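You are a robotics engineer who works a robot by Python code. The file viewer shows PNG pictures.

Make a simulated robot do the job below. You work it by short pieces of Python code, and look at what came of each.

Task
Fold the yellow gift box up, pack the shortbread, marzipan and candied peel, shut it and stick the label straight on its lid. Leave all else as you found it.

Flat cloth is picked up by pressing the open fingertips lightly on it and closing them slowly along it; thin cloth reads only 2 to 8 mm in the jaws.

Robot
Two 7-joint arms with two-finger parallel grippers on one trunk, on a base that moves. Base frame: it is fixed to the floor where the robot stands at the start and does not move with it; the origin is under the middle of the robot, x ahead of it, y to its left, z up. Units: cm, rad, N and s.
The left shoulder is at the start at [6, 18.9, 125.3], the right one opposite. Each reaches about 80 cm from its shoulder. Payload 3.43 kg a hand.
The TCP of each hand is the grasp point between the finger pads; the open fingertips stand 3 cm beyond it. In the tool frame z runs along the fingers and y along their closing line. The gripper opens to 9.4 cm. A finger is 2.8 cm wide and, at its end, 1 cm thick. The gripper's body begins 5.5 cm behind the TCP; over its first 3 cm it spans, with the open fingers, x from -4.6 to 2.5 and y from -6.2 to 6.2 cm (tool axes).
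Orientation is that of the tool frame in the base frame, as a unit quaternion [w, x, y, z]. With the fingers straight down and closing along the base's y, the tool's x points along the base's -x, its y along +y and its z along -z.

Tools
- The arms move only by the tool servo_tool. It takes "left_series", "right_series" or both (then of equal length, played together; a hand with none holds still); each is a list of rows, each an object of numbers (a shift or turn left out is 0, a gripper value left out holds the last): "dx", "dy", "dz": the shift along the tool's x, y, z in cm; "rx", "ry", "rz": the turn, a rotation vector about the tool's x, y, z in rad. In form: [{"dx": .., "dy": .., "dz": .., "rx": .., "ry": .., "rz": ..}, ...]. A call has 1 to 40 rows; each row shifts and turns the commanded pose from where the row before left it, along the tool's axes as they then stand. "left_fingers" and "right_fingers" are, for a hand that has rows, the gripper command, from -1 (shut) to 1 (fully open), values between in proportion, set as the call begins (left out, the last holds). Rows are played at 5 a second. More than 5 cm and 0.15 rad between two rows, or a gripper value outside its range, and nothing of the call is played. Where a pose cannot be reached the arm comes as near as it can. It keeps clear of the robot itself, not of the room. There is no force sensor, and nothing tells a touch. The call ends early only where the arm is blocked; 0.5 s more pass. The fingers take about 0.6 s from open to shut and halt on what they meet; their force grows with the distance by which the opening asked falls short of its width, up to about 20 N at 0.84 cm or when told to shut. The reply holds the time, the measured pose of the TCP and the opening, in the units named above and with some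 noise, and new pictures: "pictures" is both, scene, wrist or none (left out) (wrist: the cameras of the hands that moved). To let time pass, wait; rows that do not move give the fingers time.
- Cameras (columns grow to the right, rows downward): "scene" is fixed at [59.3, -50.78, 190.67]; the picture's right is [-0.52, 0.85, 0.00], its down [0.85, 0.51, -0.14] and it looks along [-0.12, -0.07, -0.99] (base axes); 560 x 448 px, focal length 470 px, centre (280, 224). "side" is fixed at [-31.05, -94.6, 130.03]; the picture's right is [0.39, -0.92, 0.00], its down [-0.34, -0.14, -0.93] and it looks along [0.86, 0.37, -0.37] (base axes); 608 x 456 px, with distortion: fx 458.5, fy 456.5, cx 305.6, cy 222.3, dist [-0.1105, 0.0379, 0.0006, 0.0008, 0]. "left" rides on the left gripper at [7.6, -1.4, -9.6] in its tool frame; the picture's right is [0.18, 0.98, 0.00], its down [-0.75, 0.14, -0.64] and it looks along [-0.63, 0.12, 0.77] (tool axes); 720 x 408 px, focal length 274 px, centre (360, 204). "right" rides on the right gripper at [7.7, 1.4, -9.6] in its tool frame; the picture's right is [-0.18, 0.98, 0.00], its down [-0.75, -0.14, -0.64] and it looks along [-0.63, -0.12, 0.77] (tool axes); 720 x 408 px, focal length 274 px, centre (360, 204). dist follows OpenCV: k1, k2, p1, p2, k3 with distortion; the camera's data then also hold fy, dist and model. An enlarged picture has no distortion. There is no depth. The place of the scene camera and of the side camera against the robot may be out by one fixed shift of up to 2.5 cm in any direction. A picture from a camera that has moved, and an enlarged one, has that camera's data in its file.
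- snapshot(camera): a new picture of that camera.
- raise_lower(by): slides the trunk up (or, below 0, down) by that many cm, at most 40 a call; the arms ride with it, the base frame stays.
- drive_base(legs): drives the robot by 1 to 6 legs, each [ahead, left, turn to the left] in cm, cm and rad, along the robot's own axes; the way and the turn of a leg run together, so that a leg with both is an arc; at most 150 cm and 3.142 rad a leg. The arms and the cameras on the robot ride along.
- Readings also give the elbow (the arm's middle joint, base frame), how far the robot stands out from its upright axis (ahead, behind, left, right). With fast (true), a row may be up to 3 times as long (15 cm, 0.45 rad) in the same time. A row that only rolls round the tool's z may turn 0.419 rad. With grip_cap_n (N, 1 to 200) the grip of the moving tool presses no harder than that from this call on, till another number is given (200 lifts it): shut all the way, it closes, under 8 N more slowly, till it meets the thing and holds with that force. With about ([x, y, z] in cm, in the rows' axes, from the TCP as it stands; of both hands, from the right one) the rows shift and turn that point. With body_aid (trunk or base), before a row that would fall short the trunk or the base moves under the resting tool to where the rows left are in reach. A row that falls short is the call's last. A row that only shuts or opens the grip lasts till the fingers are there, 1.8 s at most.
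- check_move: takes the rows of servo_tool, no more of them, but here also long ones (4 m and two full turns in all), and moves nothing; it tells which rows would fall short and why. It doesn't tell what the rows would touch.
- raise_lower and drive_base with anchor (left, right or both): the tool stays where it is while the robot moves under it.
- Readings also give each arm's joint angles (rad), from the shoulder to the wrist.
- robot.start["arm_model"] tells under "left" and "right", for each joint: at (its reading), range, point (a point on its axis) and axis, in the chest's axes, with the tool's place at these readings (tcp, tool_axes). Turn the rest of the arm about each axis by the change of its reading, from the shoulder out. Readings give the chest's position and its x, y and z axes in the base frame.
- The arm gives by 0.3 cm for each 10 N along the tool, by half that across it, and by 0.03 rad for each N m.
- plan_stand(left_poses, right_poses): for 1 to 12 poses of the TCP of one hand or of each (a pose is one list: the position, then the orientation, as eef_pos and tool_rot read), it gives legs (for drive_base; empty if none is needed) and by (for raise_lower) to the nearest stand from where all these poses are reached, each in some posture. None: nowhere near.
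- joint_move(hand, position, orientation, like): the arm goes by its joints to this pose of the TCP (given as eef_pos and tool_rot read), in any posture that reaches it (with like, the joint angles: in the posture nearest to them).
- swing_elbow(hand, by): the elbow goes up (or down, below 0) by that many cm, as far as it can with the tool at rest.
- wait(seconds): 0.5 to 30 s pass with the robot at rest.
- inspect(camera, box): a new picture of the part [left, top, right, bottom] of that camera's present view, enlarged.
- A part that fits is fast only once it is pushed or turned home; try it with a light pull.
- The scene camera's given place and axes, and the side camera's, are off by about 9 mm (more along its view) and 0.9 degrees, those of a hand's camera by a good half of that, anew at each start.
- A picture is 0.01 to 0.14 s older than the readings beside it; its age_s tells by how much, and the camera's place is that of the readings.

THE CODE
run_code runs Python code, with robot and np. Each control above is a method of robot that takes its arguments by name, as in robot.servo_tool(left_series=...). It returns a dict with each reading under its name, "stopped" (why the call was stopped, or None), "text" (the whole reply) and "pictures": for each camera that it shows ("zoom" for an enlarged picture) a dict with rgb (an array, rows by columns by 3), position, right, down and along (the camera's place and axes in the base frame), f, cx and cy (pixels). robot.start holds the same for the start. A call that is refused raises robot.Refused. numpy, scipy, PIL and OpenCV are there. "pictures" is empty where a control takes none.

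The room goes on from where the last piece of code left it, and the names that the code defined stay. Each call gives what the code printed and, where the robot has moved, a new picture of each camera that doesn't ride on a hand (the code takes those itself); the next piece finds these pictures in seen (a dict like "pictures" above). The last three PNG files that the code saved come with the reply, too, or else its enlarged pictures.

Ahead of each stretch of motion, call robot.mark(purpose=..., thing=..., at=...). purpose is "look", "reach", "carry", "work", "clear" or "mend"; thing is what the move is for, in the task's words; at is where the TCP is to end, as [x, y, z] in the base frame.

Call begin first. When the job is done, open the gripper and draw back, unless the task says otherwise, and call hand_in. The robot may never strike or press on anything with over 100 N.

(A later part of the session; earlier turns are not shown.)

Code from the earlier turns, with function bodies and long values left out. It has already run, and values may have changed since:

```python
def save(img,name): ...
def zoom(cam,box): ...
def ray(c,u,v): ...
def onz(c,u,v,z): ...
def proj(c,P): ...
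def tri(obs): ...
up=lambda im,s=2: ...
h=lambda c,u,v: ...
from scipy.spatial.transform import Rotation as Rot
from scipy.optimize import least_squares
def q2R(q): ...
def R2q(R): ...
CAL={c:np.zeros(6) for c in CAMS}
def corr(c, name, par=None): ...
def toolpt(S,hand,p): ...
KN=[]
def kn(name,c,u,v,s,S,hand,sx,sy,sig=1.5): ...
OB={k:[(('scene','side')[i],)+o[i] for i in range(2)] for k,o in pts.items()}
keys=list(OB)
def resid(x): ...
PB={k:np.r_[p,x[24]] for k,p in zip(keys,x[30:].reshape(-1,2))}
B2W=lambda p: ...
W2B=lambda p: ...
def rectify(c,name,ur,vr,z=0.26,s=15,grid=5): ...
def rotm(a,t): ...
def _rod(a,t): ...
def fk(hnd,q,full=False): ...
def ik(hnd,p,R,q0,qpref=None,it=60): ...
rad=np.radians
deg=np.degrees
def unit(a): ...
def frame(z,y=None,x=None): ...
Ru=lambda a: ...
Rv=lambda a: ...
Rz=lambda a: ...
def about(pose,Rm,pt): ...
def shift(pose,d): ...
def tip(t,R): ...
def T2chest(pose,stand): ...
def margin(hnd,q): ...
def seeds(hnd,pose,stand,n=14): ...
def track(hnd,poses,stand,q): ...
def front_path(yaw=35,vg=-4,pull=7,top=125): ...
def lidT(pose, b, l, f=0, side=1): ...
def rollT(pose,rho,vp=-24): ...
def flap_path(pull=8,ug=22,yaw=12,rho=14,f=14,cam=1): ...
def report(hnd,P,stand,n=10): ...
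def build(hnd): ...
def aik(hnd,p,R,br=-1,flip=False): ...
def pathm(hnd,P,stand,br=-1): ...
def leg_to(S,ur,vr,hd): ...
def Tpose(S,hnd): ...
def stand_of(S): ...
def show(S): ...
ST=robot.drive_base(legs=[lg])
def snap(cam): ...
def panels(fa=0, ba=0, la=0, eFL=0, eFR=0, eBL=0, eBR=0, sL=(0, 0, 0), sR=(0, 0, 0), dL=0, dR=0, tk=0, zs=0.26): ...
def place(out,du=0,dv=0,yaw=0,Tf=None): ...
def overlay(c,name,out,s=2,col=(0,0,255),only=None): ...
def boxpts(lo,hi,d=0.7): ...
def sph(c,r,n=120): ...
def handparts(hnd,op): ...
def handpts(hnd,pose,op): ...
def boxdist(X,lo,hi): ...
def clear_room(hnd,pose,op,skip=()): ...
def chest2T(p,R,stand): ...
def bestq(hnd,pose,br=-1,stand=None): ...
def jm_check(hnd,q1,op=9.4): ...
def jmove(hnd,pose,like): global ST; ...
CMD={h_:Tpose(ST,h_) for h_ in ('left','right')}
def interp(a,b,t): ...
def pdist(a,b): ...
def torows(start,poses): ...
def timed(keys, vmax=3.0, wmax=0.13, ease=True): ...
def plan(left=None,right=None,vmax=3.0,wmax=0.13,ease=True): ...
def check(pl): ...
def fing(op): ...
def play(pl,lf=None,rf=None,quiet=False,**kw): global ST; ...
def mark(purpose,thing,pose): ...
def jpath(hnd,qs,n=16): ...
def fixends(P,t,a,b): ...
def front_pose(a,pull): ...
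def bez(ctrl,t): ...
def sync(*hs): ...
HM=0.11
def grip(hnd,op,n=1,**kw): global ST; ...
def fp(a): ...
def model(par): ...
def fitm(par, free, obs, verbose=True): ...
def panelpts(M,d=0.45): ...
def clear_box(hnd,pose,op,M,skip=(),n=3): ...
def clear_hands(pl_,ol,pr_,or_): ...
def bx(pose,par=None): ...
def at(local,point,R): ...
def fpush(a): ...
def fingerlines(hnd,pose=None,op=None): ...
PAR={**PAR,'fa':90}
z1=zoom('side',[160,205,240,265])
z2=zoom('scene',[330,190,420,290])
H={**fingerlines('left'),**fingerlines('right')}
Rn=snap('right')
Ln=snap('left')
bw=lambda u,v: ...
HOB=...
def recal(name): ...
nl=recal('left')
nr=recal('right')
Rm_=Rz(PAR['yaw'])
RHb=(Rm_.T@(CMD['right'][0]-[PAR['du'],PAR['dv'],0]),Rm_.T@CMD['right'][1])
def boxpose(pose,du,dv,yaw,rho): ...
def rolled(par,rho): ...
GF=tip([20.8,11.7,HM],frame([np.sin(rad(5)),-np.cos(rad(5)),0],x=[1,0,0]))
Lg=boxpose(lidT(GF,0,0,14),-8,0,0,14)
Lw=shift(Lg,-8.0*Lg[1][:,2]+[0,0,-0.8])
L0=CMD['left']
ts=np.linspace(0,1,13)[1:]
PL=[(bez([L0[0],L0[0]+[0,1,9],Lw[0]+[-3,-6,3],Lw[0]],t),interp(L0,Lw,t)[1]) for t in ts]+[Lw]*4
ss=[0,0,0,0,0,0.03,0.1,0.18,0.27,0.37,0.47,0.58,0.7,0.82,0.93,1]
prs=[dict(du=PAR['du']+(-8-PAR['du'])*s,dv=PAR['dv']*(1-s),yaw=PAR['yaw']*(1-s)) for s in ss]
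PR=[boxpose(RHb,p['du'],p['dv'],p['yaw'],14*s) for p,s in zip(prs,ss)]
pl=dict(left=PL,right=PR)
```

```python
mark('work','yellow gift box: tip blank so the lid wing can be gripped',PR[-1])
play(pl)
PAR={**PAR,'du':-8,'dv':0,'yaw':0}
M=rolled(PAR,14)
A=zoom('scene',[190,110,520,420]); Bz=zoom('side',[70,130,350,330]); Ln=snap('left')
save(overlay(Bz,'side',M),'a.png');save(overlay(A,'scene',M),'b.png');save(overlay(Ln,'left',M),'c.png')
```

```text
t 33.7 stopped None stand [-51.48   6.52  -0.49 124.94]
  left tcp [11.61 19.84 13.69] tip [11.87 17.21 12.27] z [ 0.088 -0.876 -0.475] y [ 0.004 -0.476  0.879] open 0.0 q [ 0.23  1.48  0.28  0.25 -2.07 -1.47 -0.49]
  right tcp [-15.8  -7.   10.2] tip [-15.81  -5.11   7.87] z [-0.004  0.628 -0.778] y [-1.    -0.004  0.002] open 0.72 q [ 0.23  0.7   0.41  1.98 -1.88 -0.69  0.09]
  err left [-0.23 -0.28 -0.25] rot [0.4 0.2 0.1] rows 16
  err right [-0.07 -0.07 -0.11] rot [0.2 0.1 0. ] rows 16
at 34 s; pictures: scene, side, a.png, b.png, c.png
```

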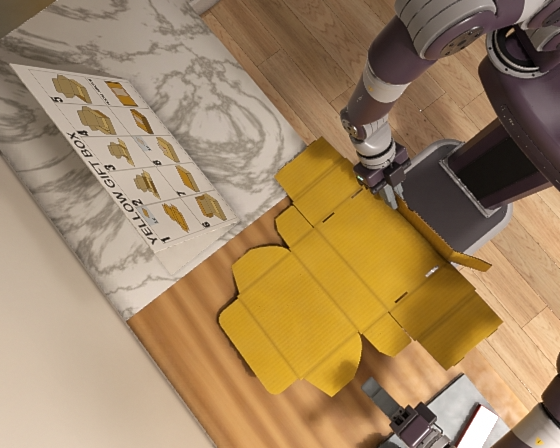

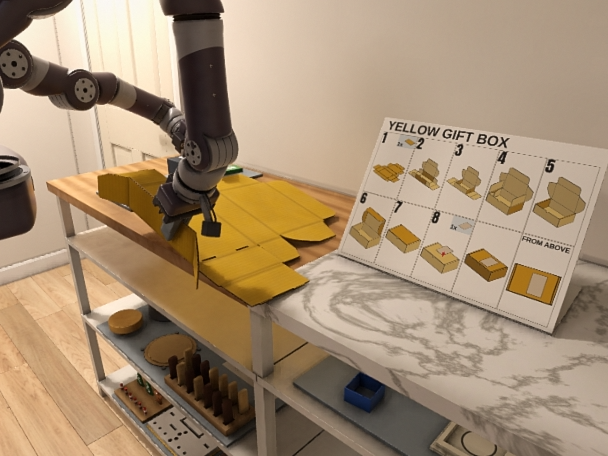

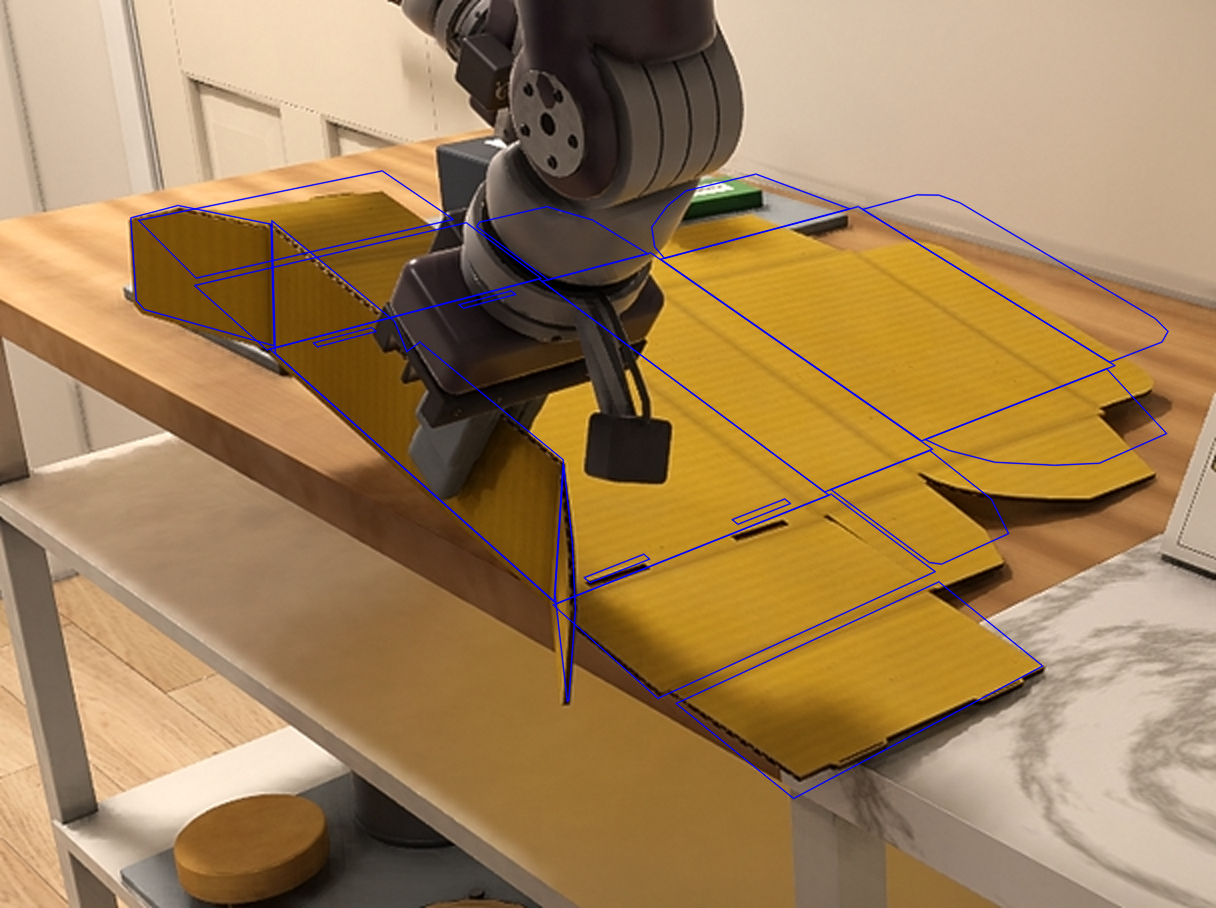

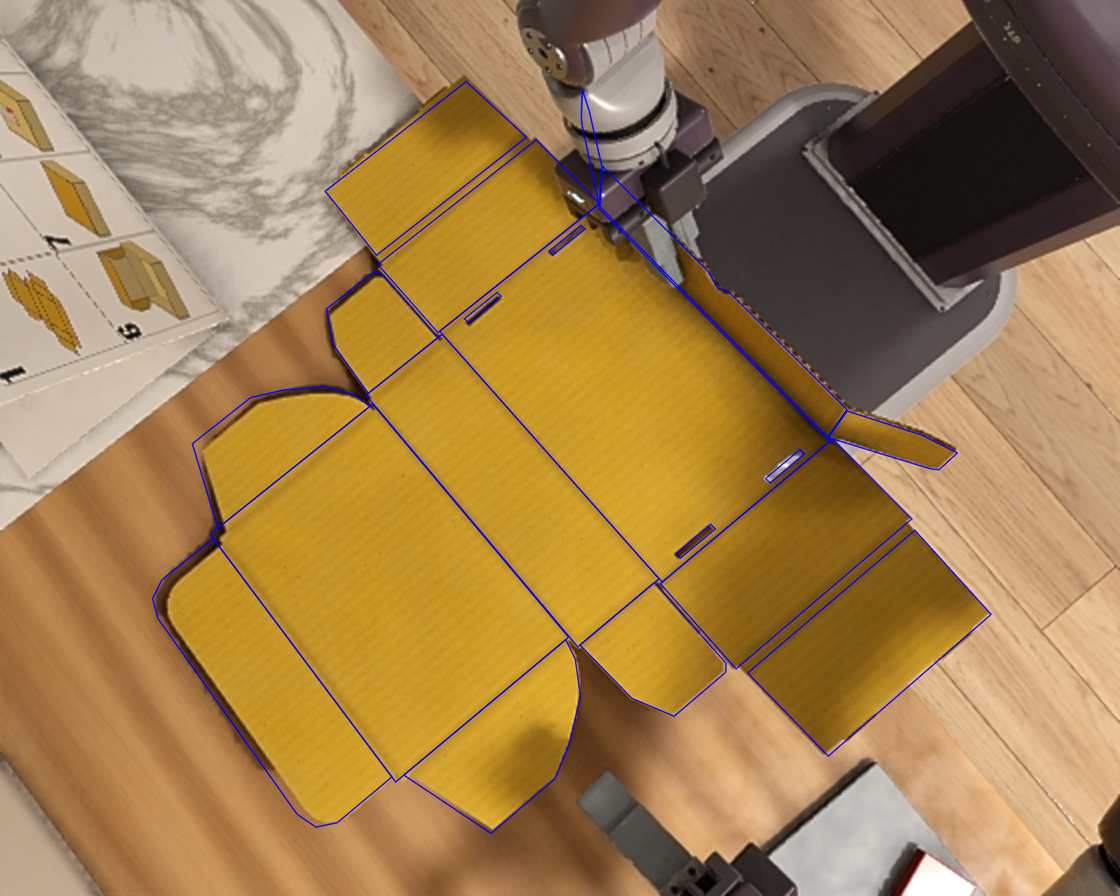

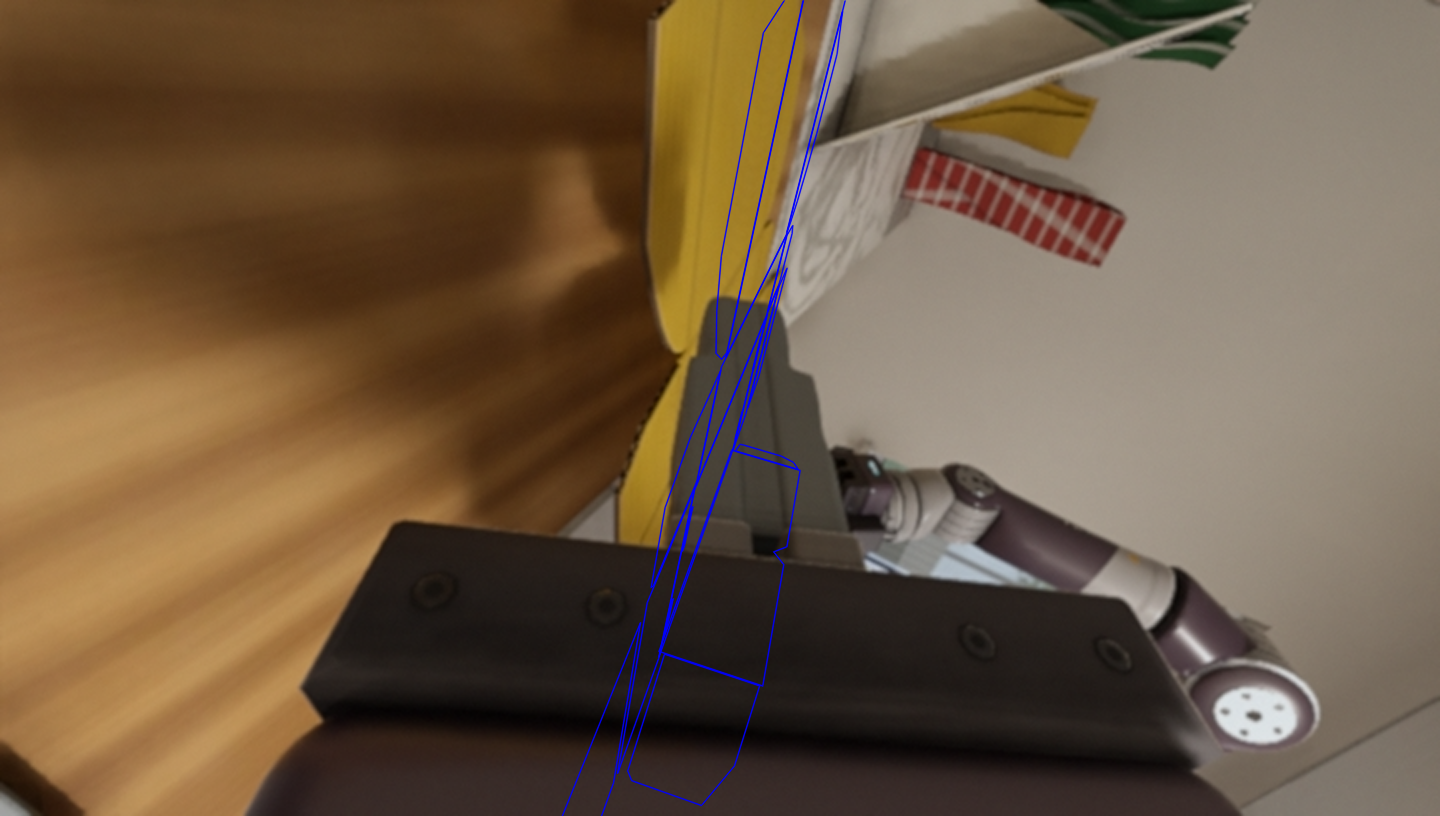

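```python
obs=[('side',Bz,'slotR1','c',760,530),('side',Bz,'slotR-1','c',617,574),('side',Bz,'dustR',5,1155,476),('side',Bz,'dustR',4,1090,496),('side',Bz,'lid',1,1103,410),('side',Bz,'eBR',3,1003,563),('side',Bz,'dustL',5,757,215),('side',Bz,'inL',2,380,191),('side',Bz,'inR',2,1040,668),('side',Bz,'inR',1,797,777),('side',Bz,'front',5,272,222),('side',Bz,'front',1,562,462),
('scene',A,'dustL',5,492,830),('scene',A,'dustL',4,556,777),('scene',A,'dustR',5,203,455),('scene',A,'slotL1','c',695,541),('scene',A,'slotL-1','c',785,466),('scene',A,'slotR1','c',484,310),('scene',A,'inL',2,829,753),('scene',A,'inL',1,989,613),
('left',Ln,'dustL',5,655,20),('left',Ln,'dustL',4,650,245),('left',Ln,'eBL',3,618,485)]
P1=fitm({**PAR,'roll':14,'dz':6,'pitch':4,'dv':-0.8},['du','dv','dz','yaw','roll','pitch','fa','ba','la','dR','dL','sR1','sR2','sL1'],obs)
save(overlay(Bz,'side',model(P1)),'a.png');save(overlay(Ln,'left',model(P1),only=['dustL','eBL','lid']),'c.png')
```

```text
{'du': -8.11, 'fa': 84.95, 'dv': -0.75, 'yaw': 0.07, 'eFL': -31.18, 'eFR': -30.67, 'roll': 13.65, 'dz': 5.74, 'pitch': 4.84, 'ba': 0.42, 'la': -0.07, 'dR': 1.72, 'dL': 2.33, 'sR1': -4.63, 'sR2': 16.23, 'sL1': 0.84}
res [-0. -0.  1.  1.  1. -1.  1.  3.  1.  2. -0. -0. -7. -1.  1.  0.  1.  0.
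 -1.  0. -1.  2.  1. -2.  2. -0. -0. -0. -1. -5. -1.  1. -1. -1. -1. -0.
 -4.  1.  1. -1.  2. -2. -1. -4. -1.  9.]
at 34 s; pictures: a.png, c.png
```

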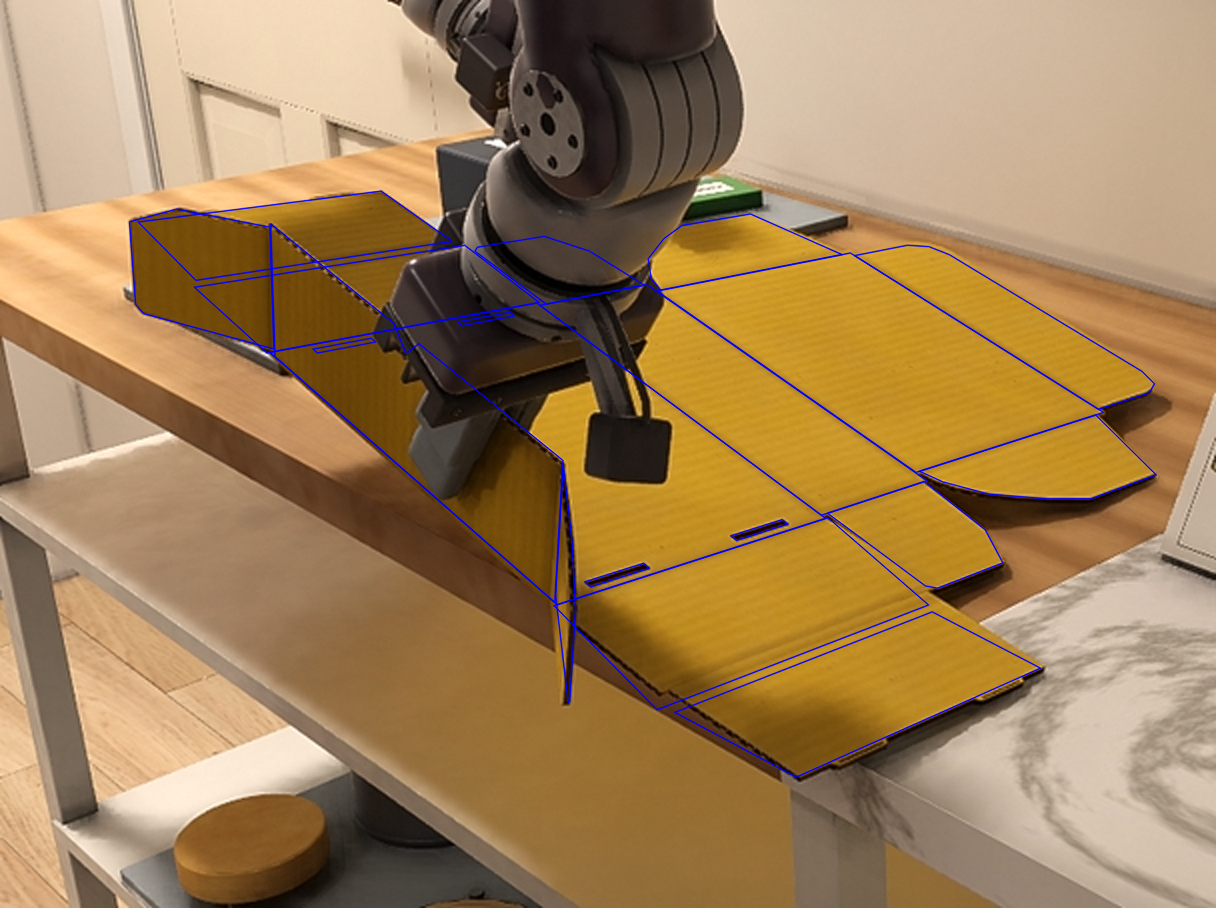

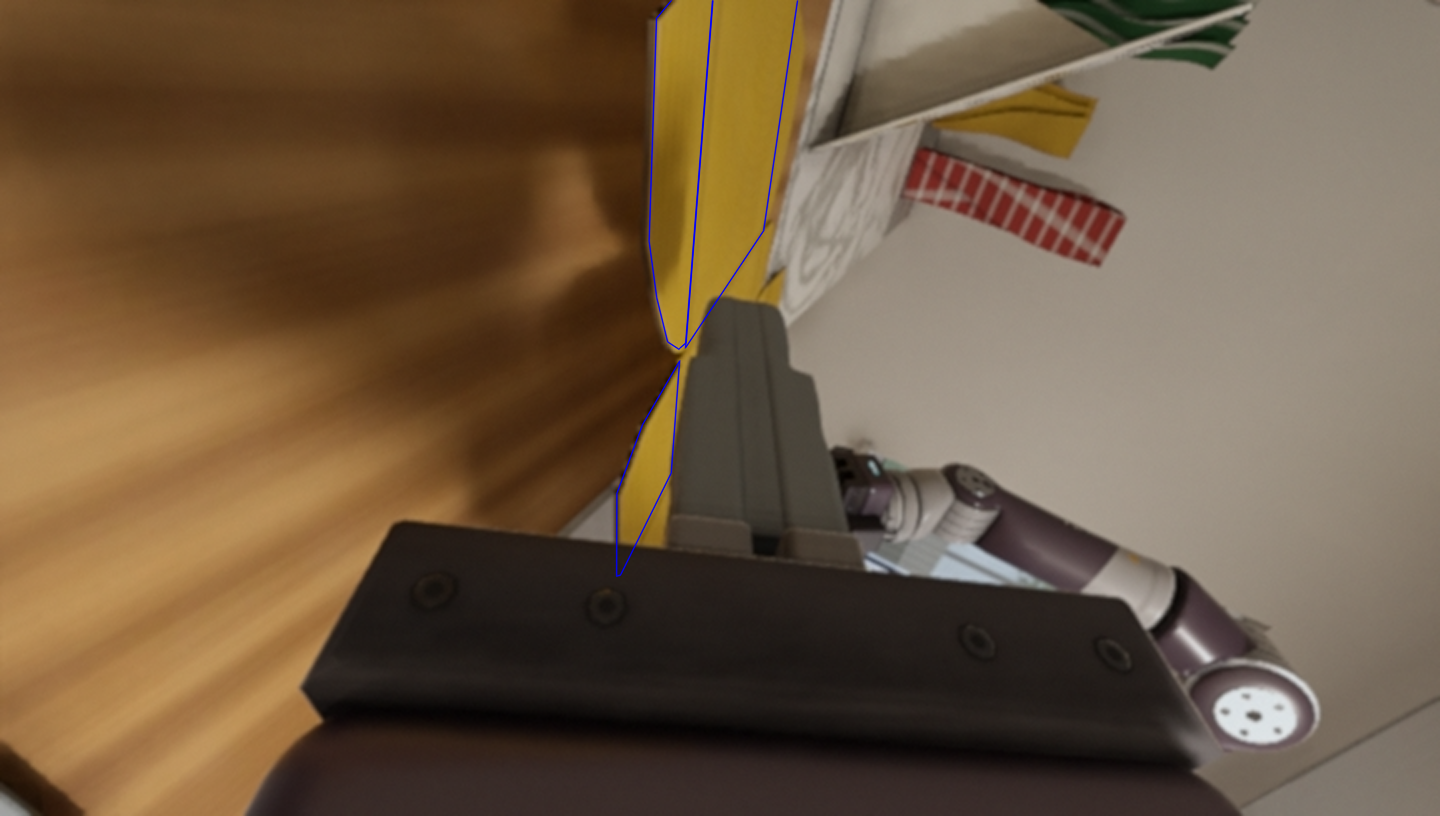

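```python
def full(pose,par):
    g=lambda k:par.get(k,0); Rm=Rz(g('yaw'))@Ru(g('roll'))@Rv(g('pitch')); return (Rm@pose[0]+[g('du'),g('dv'),g('dz')],Rm@pose[1])
GF=tip([20.5,11.4,HM],frame([np.sin(rad(4)),-np.cos(rad(4)),0],x=[1,0,0])); FF=9
P2={**P1,'du':P1['du']-4}
Lg=full(lidT(GF,0.4,0.35,FF),P2); Lpre=shift(Lg,-5.8*Lg[1][:,2]+[0,0,-0.5])
sync('left'); Rc=CMD['right']
PL=[interp(CMD['left'],Lpre,0.5),Lpre,shift(Lg,-2.5*Lg[1][:,2]+[0,0,-0.4]),Lg]
PL[0]=shift(PL[0],[0,0.8,0])
PR=[shift(Rc,[-2,0,0]),shift(Rc,[-4,0,0]),shift(Rc,[-4,0,0]),shift(Rc,[-4,0,0])]
for ps in PL: print(ps[0].round(1),clear_box('left',ps,4.5,model(P2),n=3),clear_room('left',ps,4.5),round(bestq('left',ps)[1],2))
pl=plan(left=PL,right=PR,vmax=2.0); r=check(pl)
if r['text'].startswith('every'):
    mark('reach','yellow gift box: lid wing',Lg)
    play(pl,lf=4.5)
    save(overlay(snap('left'),'left',model(P2),only=['dustL','eBL','lid']),'a.png')
    save(overlay(zoom('scene',[210,110,540,420]),'scene',model(P2)),'b.png')
```

```text
[ 9.7 20.1 11.8] [(2.3, 'fm', 'dustL'), (4.1, 'fp', 'dustL'), (7.1, 'fm', 'eBL')] (3.82, 'cam', 'disp') 0.35
[ 7.8 18.8 10. ] [(2.1, 'fm', 'dustL'), (2.4, 'fp', 'dustL'), (5.0, 'fm', 'eBL')] (2.57, 'cam', 'disp') 0.46
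[ 8.  15.7  8.8] [(2.0, 'fm', 'dustL'), (2.1, 'fp', 'dustL'), (3.5, 'fp', 'lid')] (4.57, 'fm', 'table') 0.41
[ 8.2 13.4  8.2] [(1.6, 'fm', 'dustL'), (2.2, 'fp', 'dustL'), (2.2, 'fp', 'lid')] (4.0, 'fm', 'table') 0.44
check: every row is in reach
t 35.6 stopped None stand [-51.49   6.51  -0.49 124.95]
  left tcp [ 8.22 13.47  8.17] tip [ 8.39 10.71  7.01] z [ 0.056 -0.921 -0.385] y [ 0.075 -0.381  0.922] open 4.51 q [ 0.14  1.44  0.48  0.31 -1.93 -1.39 -0.6 ]
  right tcp [-19.63  -7.    10.33] tip [-19.64  -5.11   8.  ] z [-0.004  0.628 -0.778] y [-1.    -0.004  0.002] open 0.72 q [ 0.26  0.63  0.5   2.06 -1.78 -0.66 -0.09]
  err left [ 0.07  0.04 -0.05] rot [-0.2 -0.1 -0.2] rows 7
  err right [ 0.1  -0.08  0.02] rot [0.2 0.1 0. ] rows 7
at 36 s; pictures: scene, side, a.png, b.png
```

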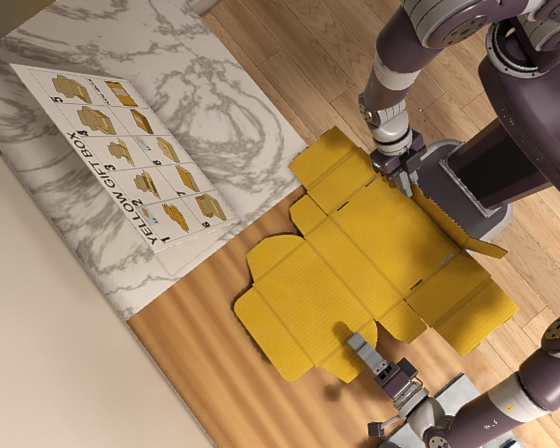

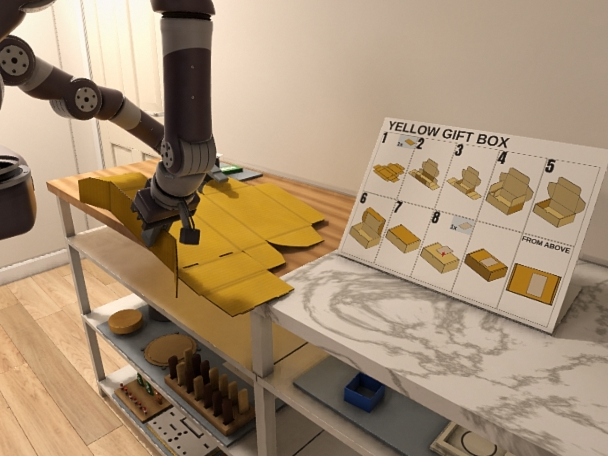

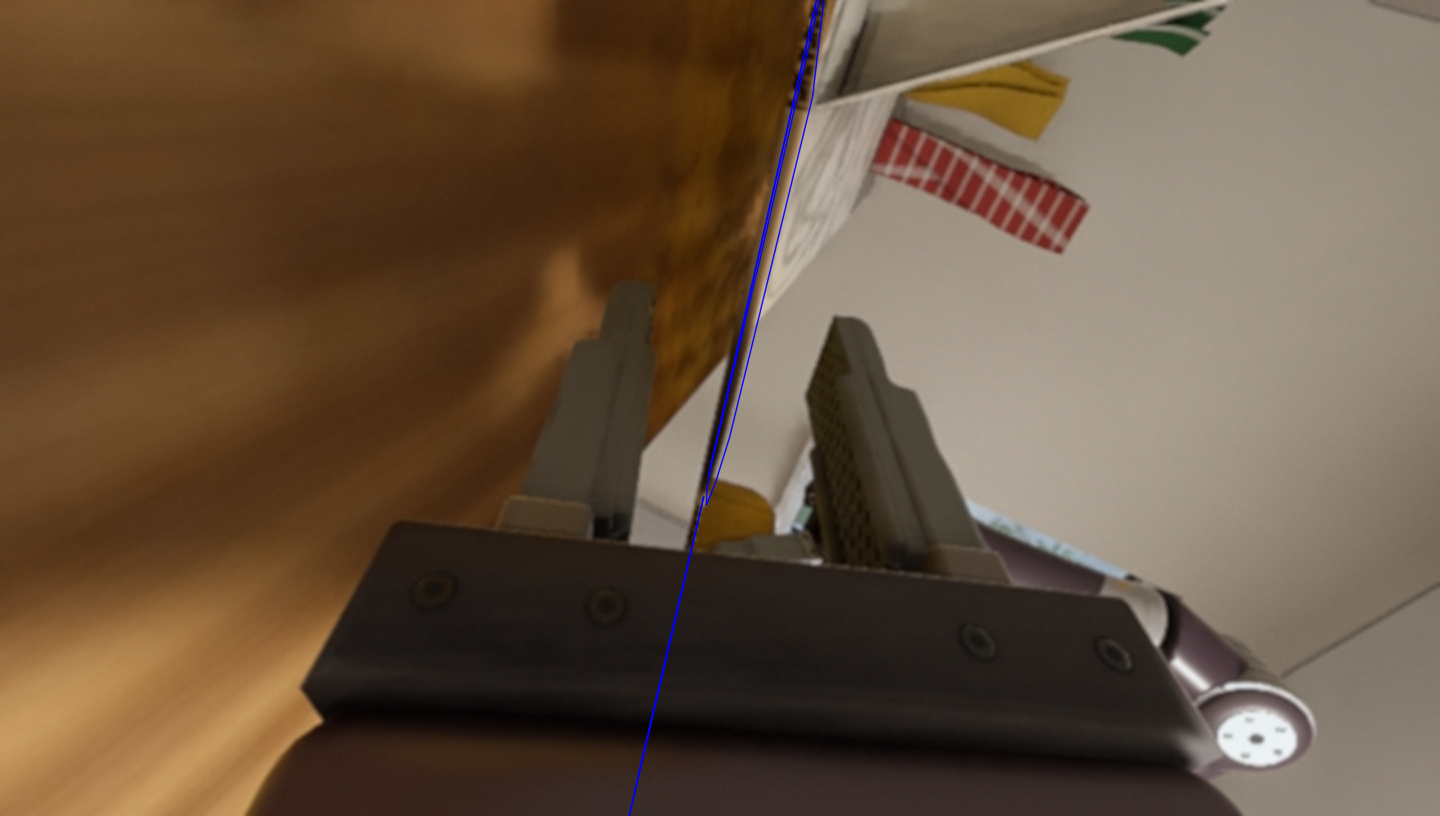

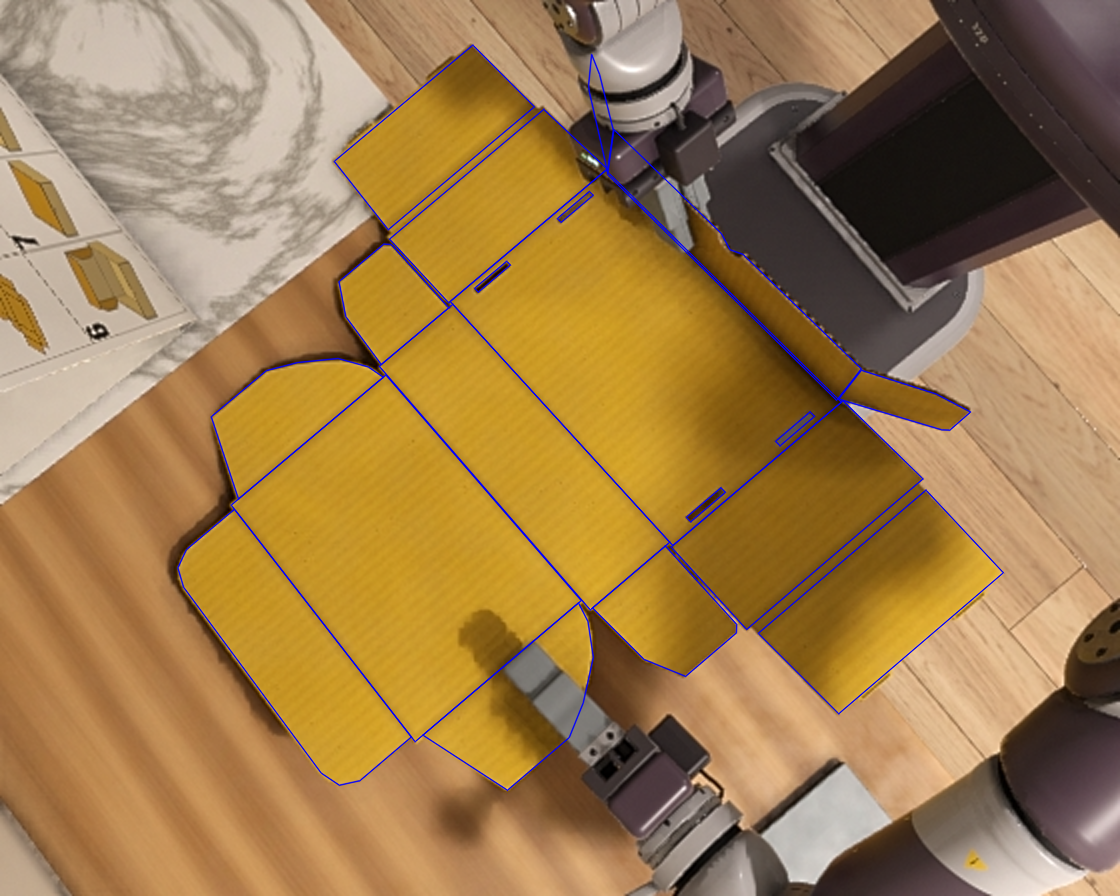

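```python
mark('reach','yellow gift box: lid wing',Lg)
grip('left',0,n=2)
Lc=CMD['left']; Rc=CMD['right']
def nomL(b,l,du,rho,pitch): return boxpose(about(lidT(GF,b,l,FF),Rv(pitch),[-7.6,0,HM]),du,0,0,rho)
n0=nomL(0.4,0.35,-12,14,4.84); dp=Lc[0]-n0[0]; dw=Rot.from_matrix(Lc[1]@n0[1].T).as_rotvec(); print('offset',dp.round(2),deg(dw).round(2))
PL=[];PR=[]
for b in range(6,91,6):
    s=min(1,b/54); s=3*s*s-2*s**3; du=-12+4*s; rho=14*(1-s)
    n=nomL(b,b,du,rho,4.84*(1-s)); PL.append((n[0]+dp*(1-s),Rot.from_rotvec(dw*(1-s)).as_matrix()@n[1])); PR.append(boxpose(RHb,du,0,0,rho))
print([clear_room('left',p,0.7) for p in PL[::2]])
pl=plan(left=PL,right=PR,vmax=2.0,wmax=0.10); r=check(pl)
if r['text'].startswith('every'):
    mark('work','yellow gift box: fold back wall up',PL[-1])
    play(pl)
    PAR={**PAR,'ba':90,'la':0,'dL':FF}
    A=zoom('scene',[230,130,510,380]); Bz=zoom('side',[70,60,350,330])
    save(overlay(Bz,'side',model(PAR)),'a.png');save(overlay(A,'scene',model(PAR)),'b.png');save(overlay(snap('left'),'left',model(PAR)),'c.png')
```

```text
t 36.6 stopped None stand [-51.49   6.51  -0.49 124.95]
  left tcp [ 8.12 13.59  8.21] tip [ 8.29 10.82  7.05] z [ 0.056 -0.921 -0.385] y [ 0.075 -0.381  0.922] open 0.66 q [ 0.14  1.45  0.47  0.31 -1.93 -1.39 -0.6 ]
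  right tcp [-19.63  -7.    10.34] tip [-19.65  -5.11   8.01] z [-0.006  0.63  -0.777] y [-1.    -0.005  0.004] open 0.72 q [ 0.26  0.63  0.51  2.06 -1.78 -0.67 -0.09]
  err left [-0.04  0.15 -0.01] rot [-0.2 -0.1 -0.2]
offset [-0.09 -0.08 -0.14] [-0.35 -0.    0.07]
[(6.15, 'wrist', 'disp'), (5.98, 'wrist', 'disp'), (5.11, 'wrist', 'disp'), (3.97, 'wrist', 'packs'), (3.23, 'wrist', 'packs'), (3.71, 'wrist', 'packs'), (3.66, 'wrist', 'packs'), (3.19, 'wrist', 'packs')]
check: every row is in reach
t 40.9 stopped None stand [-51.62   6.35  -0.49 125.7 ]
  left tcp [-0.81 14.46 12.91] tip [-0.33 11.5  13.11] z [ 0.159 -0.985  0.067] y [-0.987 -0.16  -0.01 ] open 0.66 q [ 0.23  1.1   1.12  0.34 -1.59 -1.66 -2.57]
  right tcp [-15.71  -5.13   5.27] tip [-15.73  -3.85   2.55] z [-0.007  0.425 -0.905] y [-1.    -0.008  0.004] open 0.75 q [ 0.03  0.78  0.45  1.94 -1.58 -0.44 -0.04]
  err left [0.18 0.11 0.11] rot [ 0.2 -0.5  0.2] rows 19
  err right [ 0.02 -0.12  0.  ] rot [0.4 0.2 0.3] rows 19
at 41 s; pictures: scene, side, a.png, b.png, c.png
```

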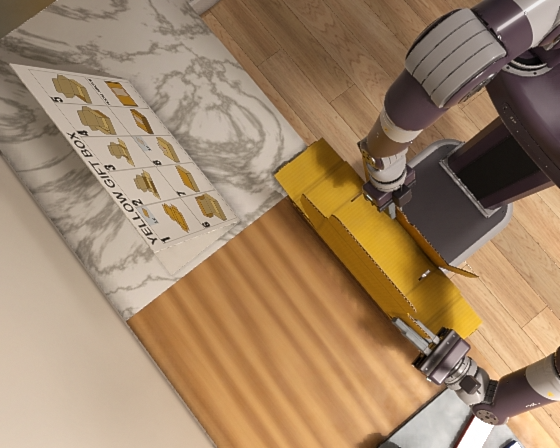

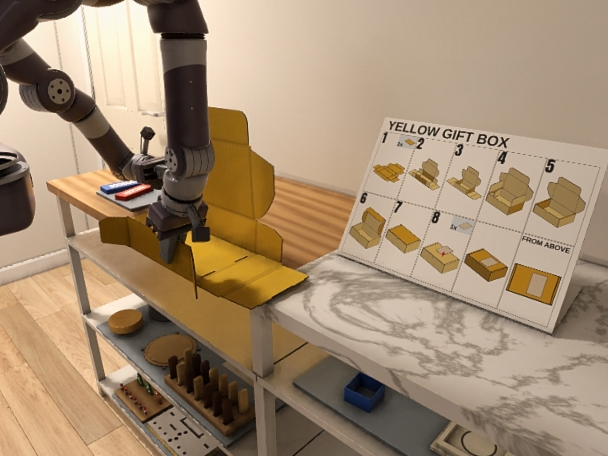

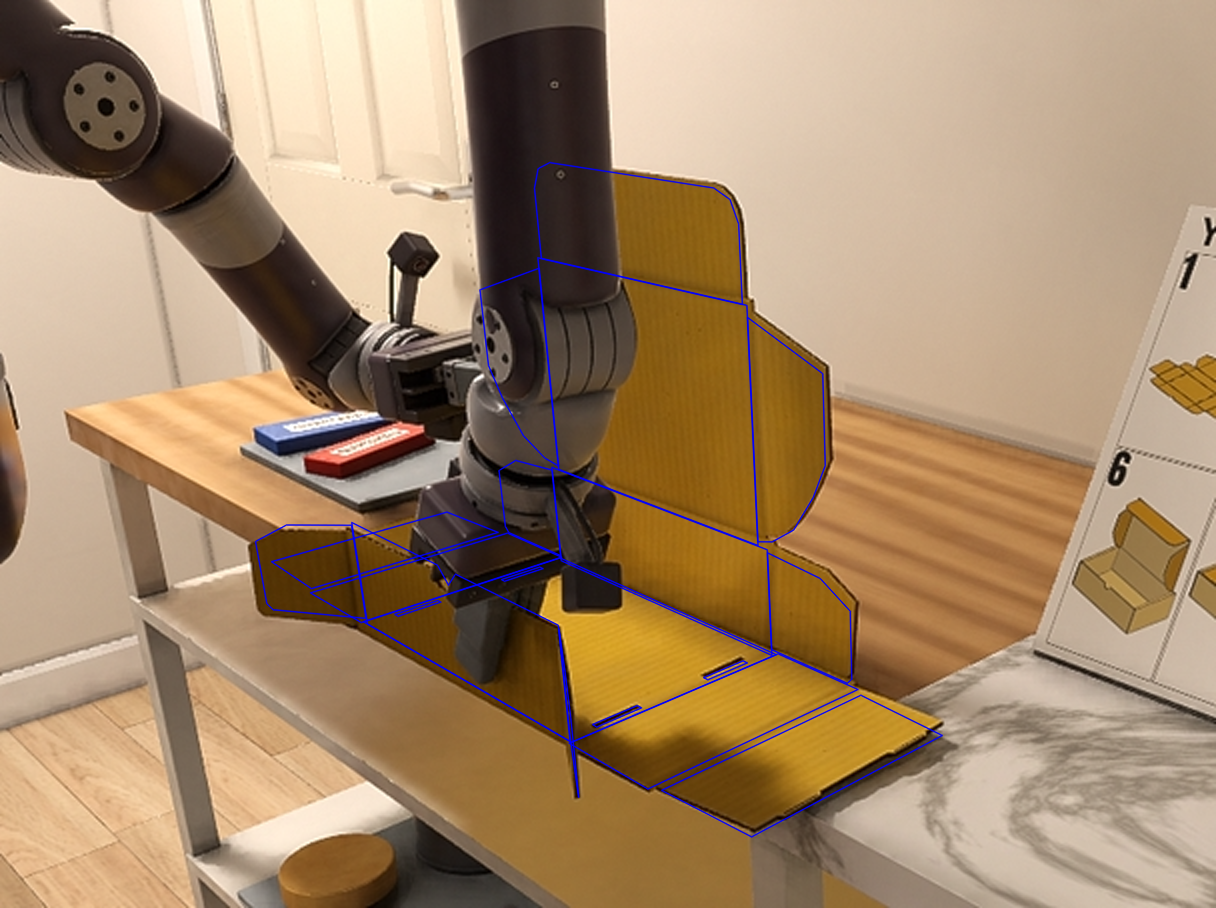

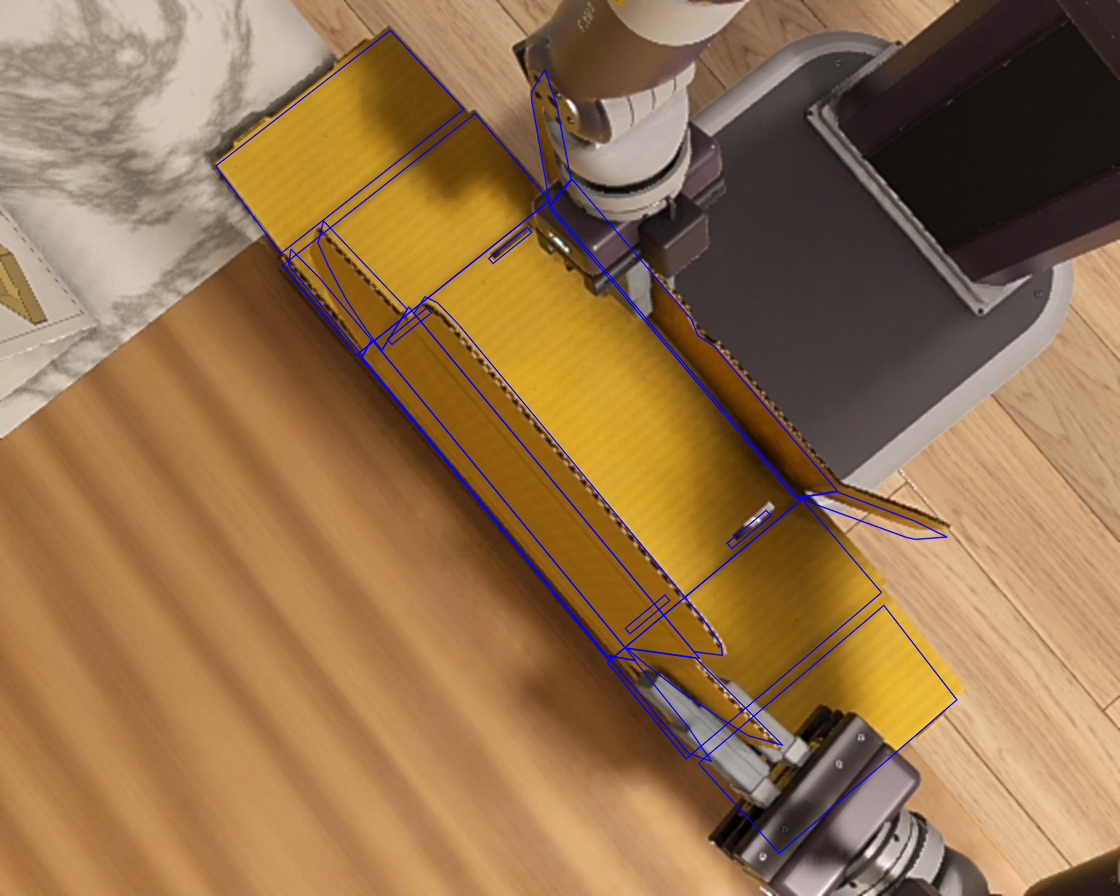

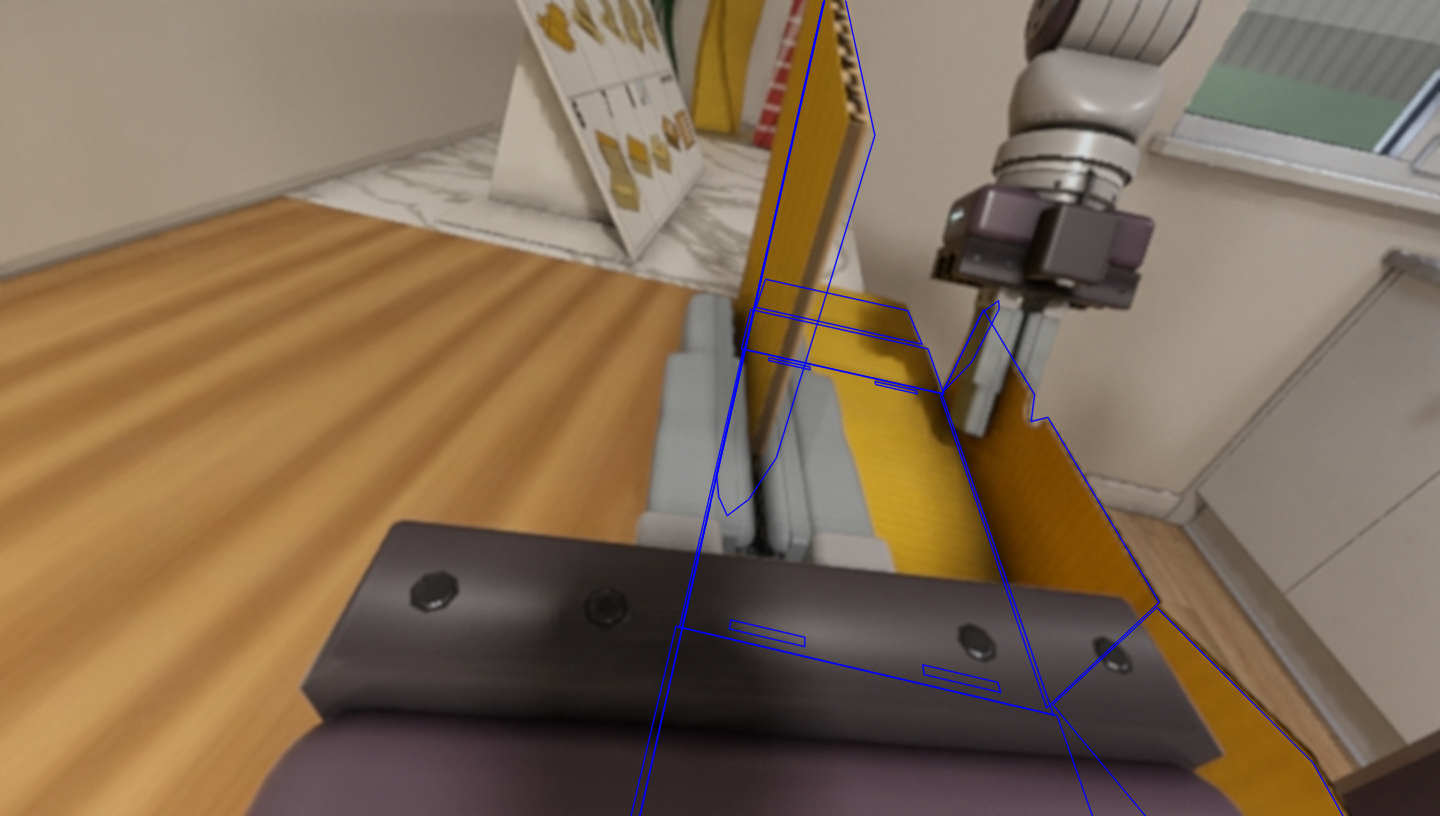

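```python
def LB(b,l): return nomL(b,l,-8,0,0)
seq=[(98,93),(106,95),(114,97),(122,98),(130,98),(136,98),(142,98)]
PL=[LB(*a) for a in seq]
print([clear_room('left',p,0.7) for p in PL[::2]])
Mx=model({**PAR,'ba':142,'la':-44}); print(clear_box('right',CMD['right'],0.7,Mx,skip=[('f','front')],n=6)); print(clear_box('left',PL[-1],0.7,Mx,skip=[('f','dustL'),('f','lid')]))
pl=plan(left=PL,vmax=0.9,wmax=0.10); r=check(pl)
if r['text'].startswith('every'):
    mark('work','yellow gift box: crease back wall',PL[-1])
    play(pl)
    A=zoom('scene',[230,130,510,380]); Bz=zoom('side',[140,90,330,320])
    save(overlay(Bz,'side',Mx),'a.png');save(overlay(A,'scene',Mx),'b.png');save(overlay(snap('right'),'right',Mx),'c.png')
```

```text
[(2.93, 'wrist', 'packs'), (2.63, 'wrist', 'packs'), (2.61, 'wrist', 'packs'), (2.39, 'wrist', 'packs')]
[(1.7, 'fm', 'base'), (1.8, 'fp', 'base'), (2.0, 'body', 'front'), (2.5, 'wrist', 'tuck'), (2.6, 'body', 'lid'), (2.8, 'body', 'dustR')]
[(2.5, 'cube', 'eBL'), (3.1, 'body', 'dustL'), (3.3, 'cube', 'inL')]
check: every row is in reach
t 43.3 stopped None stand [-52.01   6.4   -0.49 125.6 ]
  left tcp [-7.67 14.52 10.58] tip [-7.24 11.57 10.87] z [ 0.144 -0.985  0.096] y [-0.974 -0.158 -0.164] open 1.12 q [ 0.27  1.04  1.33  0.35 -1.64 -1.71 -2.88]
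  right tcp [-16.01  -5.06   5.32] tip [-16.01  -3.8    2.6 ] z [-0.003  0.421 -0.907] y [-1.    -0.011 -0.002] open 0.74 q [ 0.03  0.78  0.45  1.93 -1.58 -0.43 -0.04]
  err left [-0.25  0.17  0.68] rot [-0.1 -1.6  0.1] rows 10
at 43 s; pictures: scene, side, a.png, b.png, c.png
```

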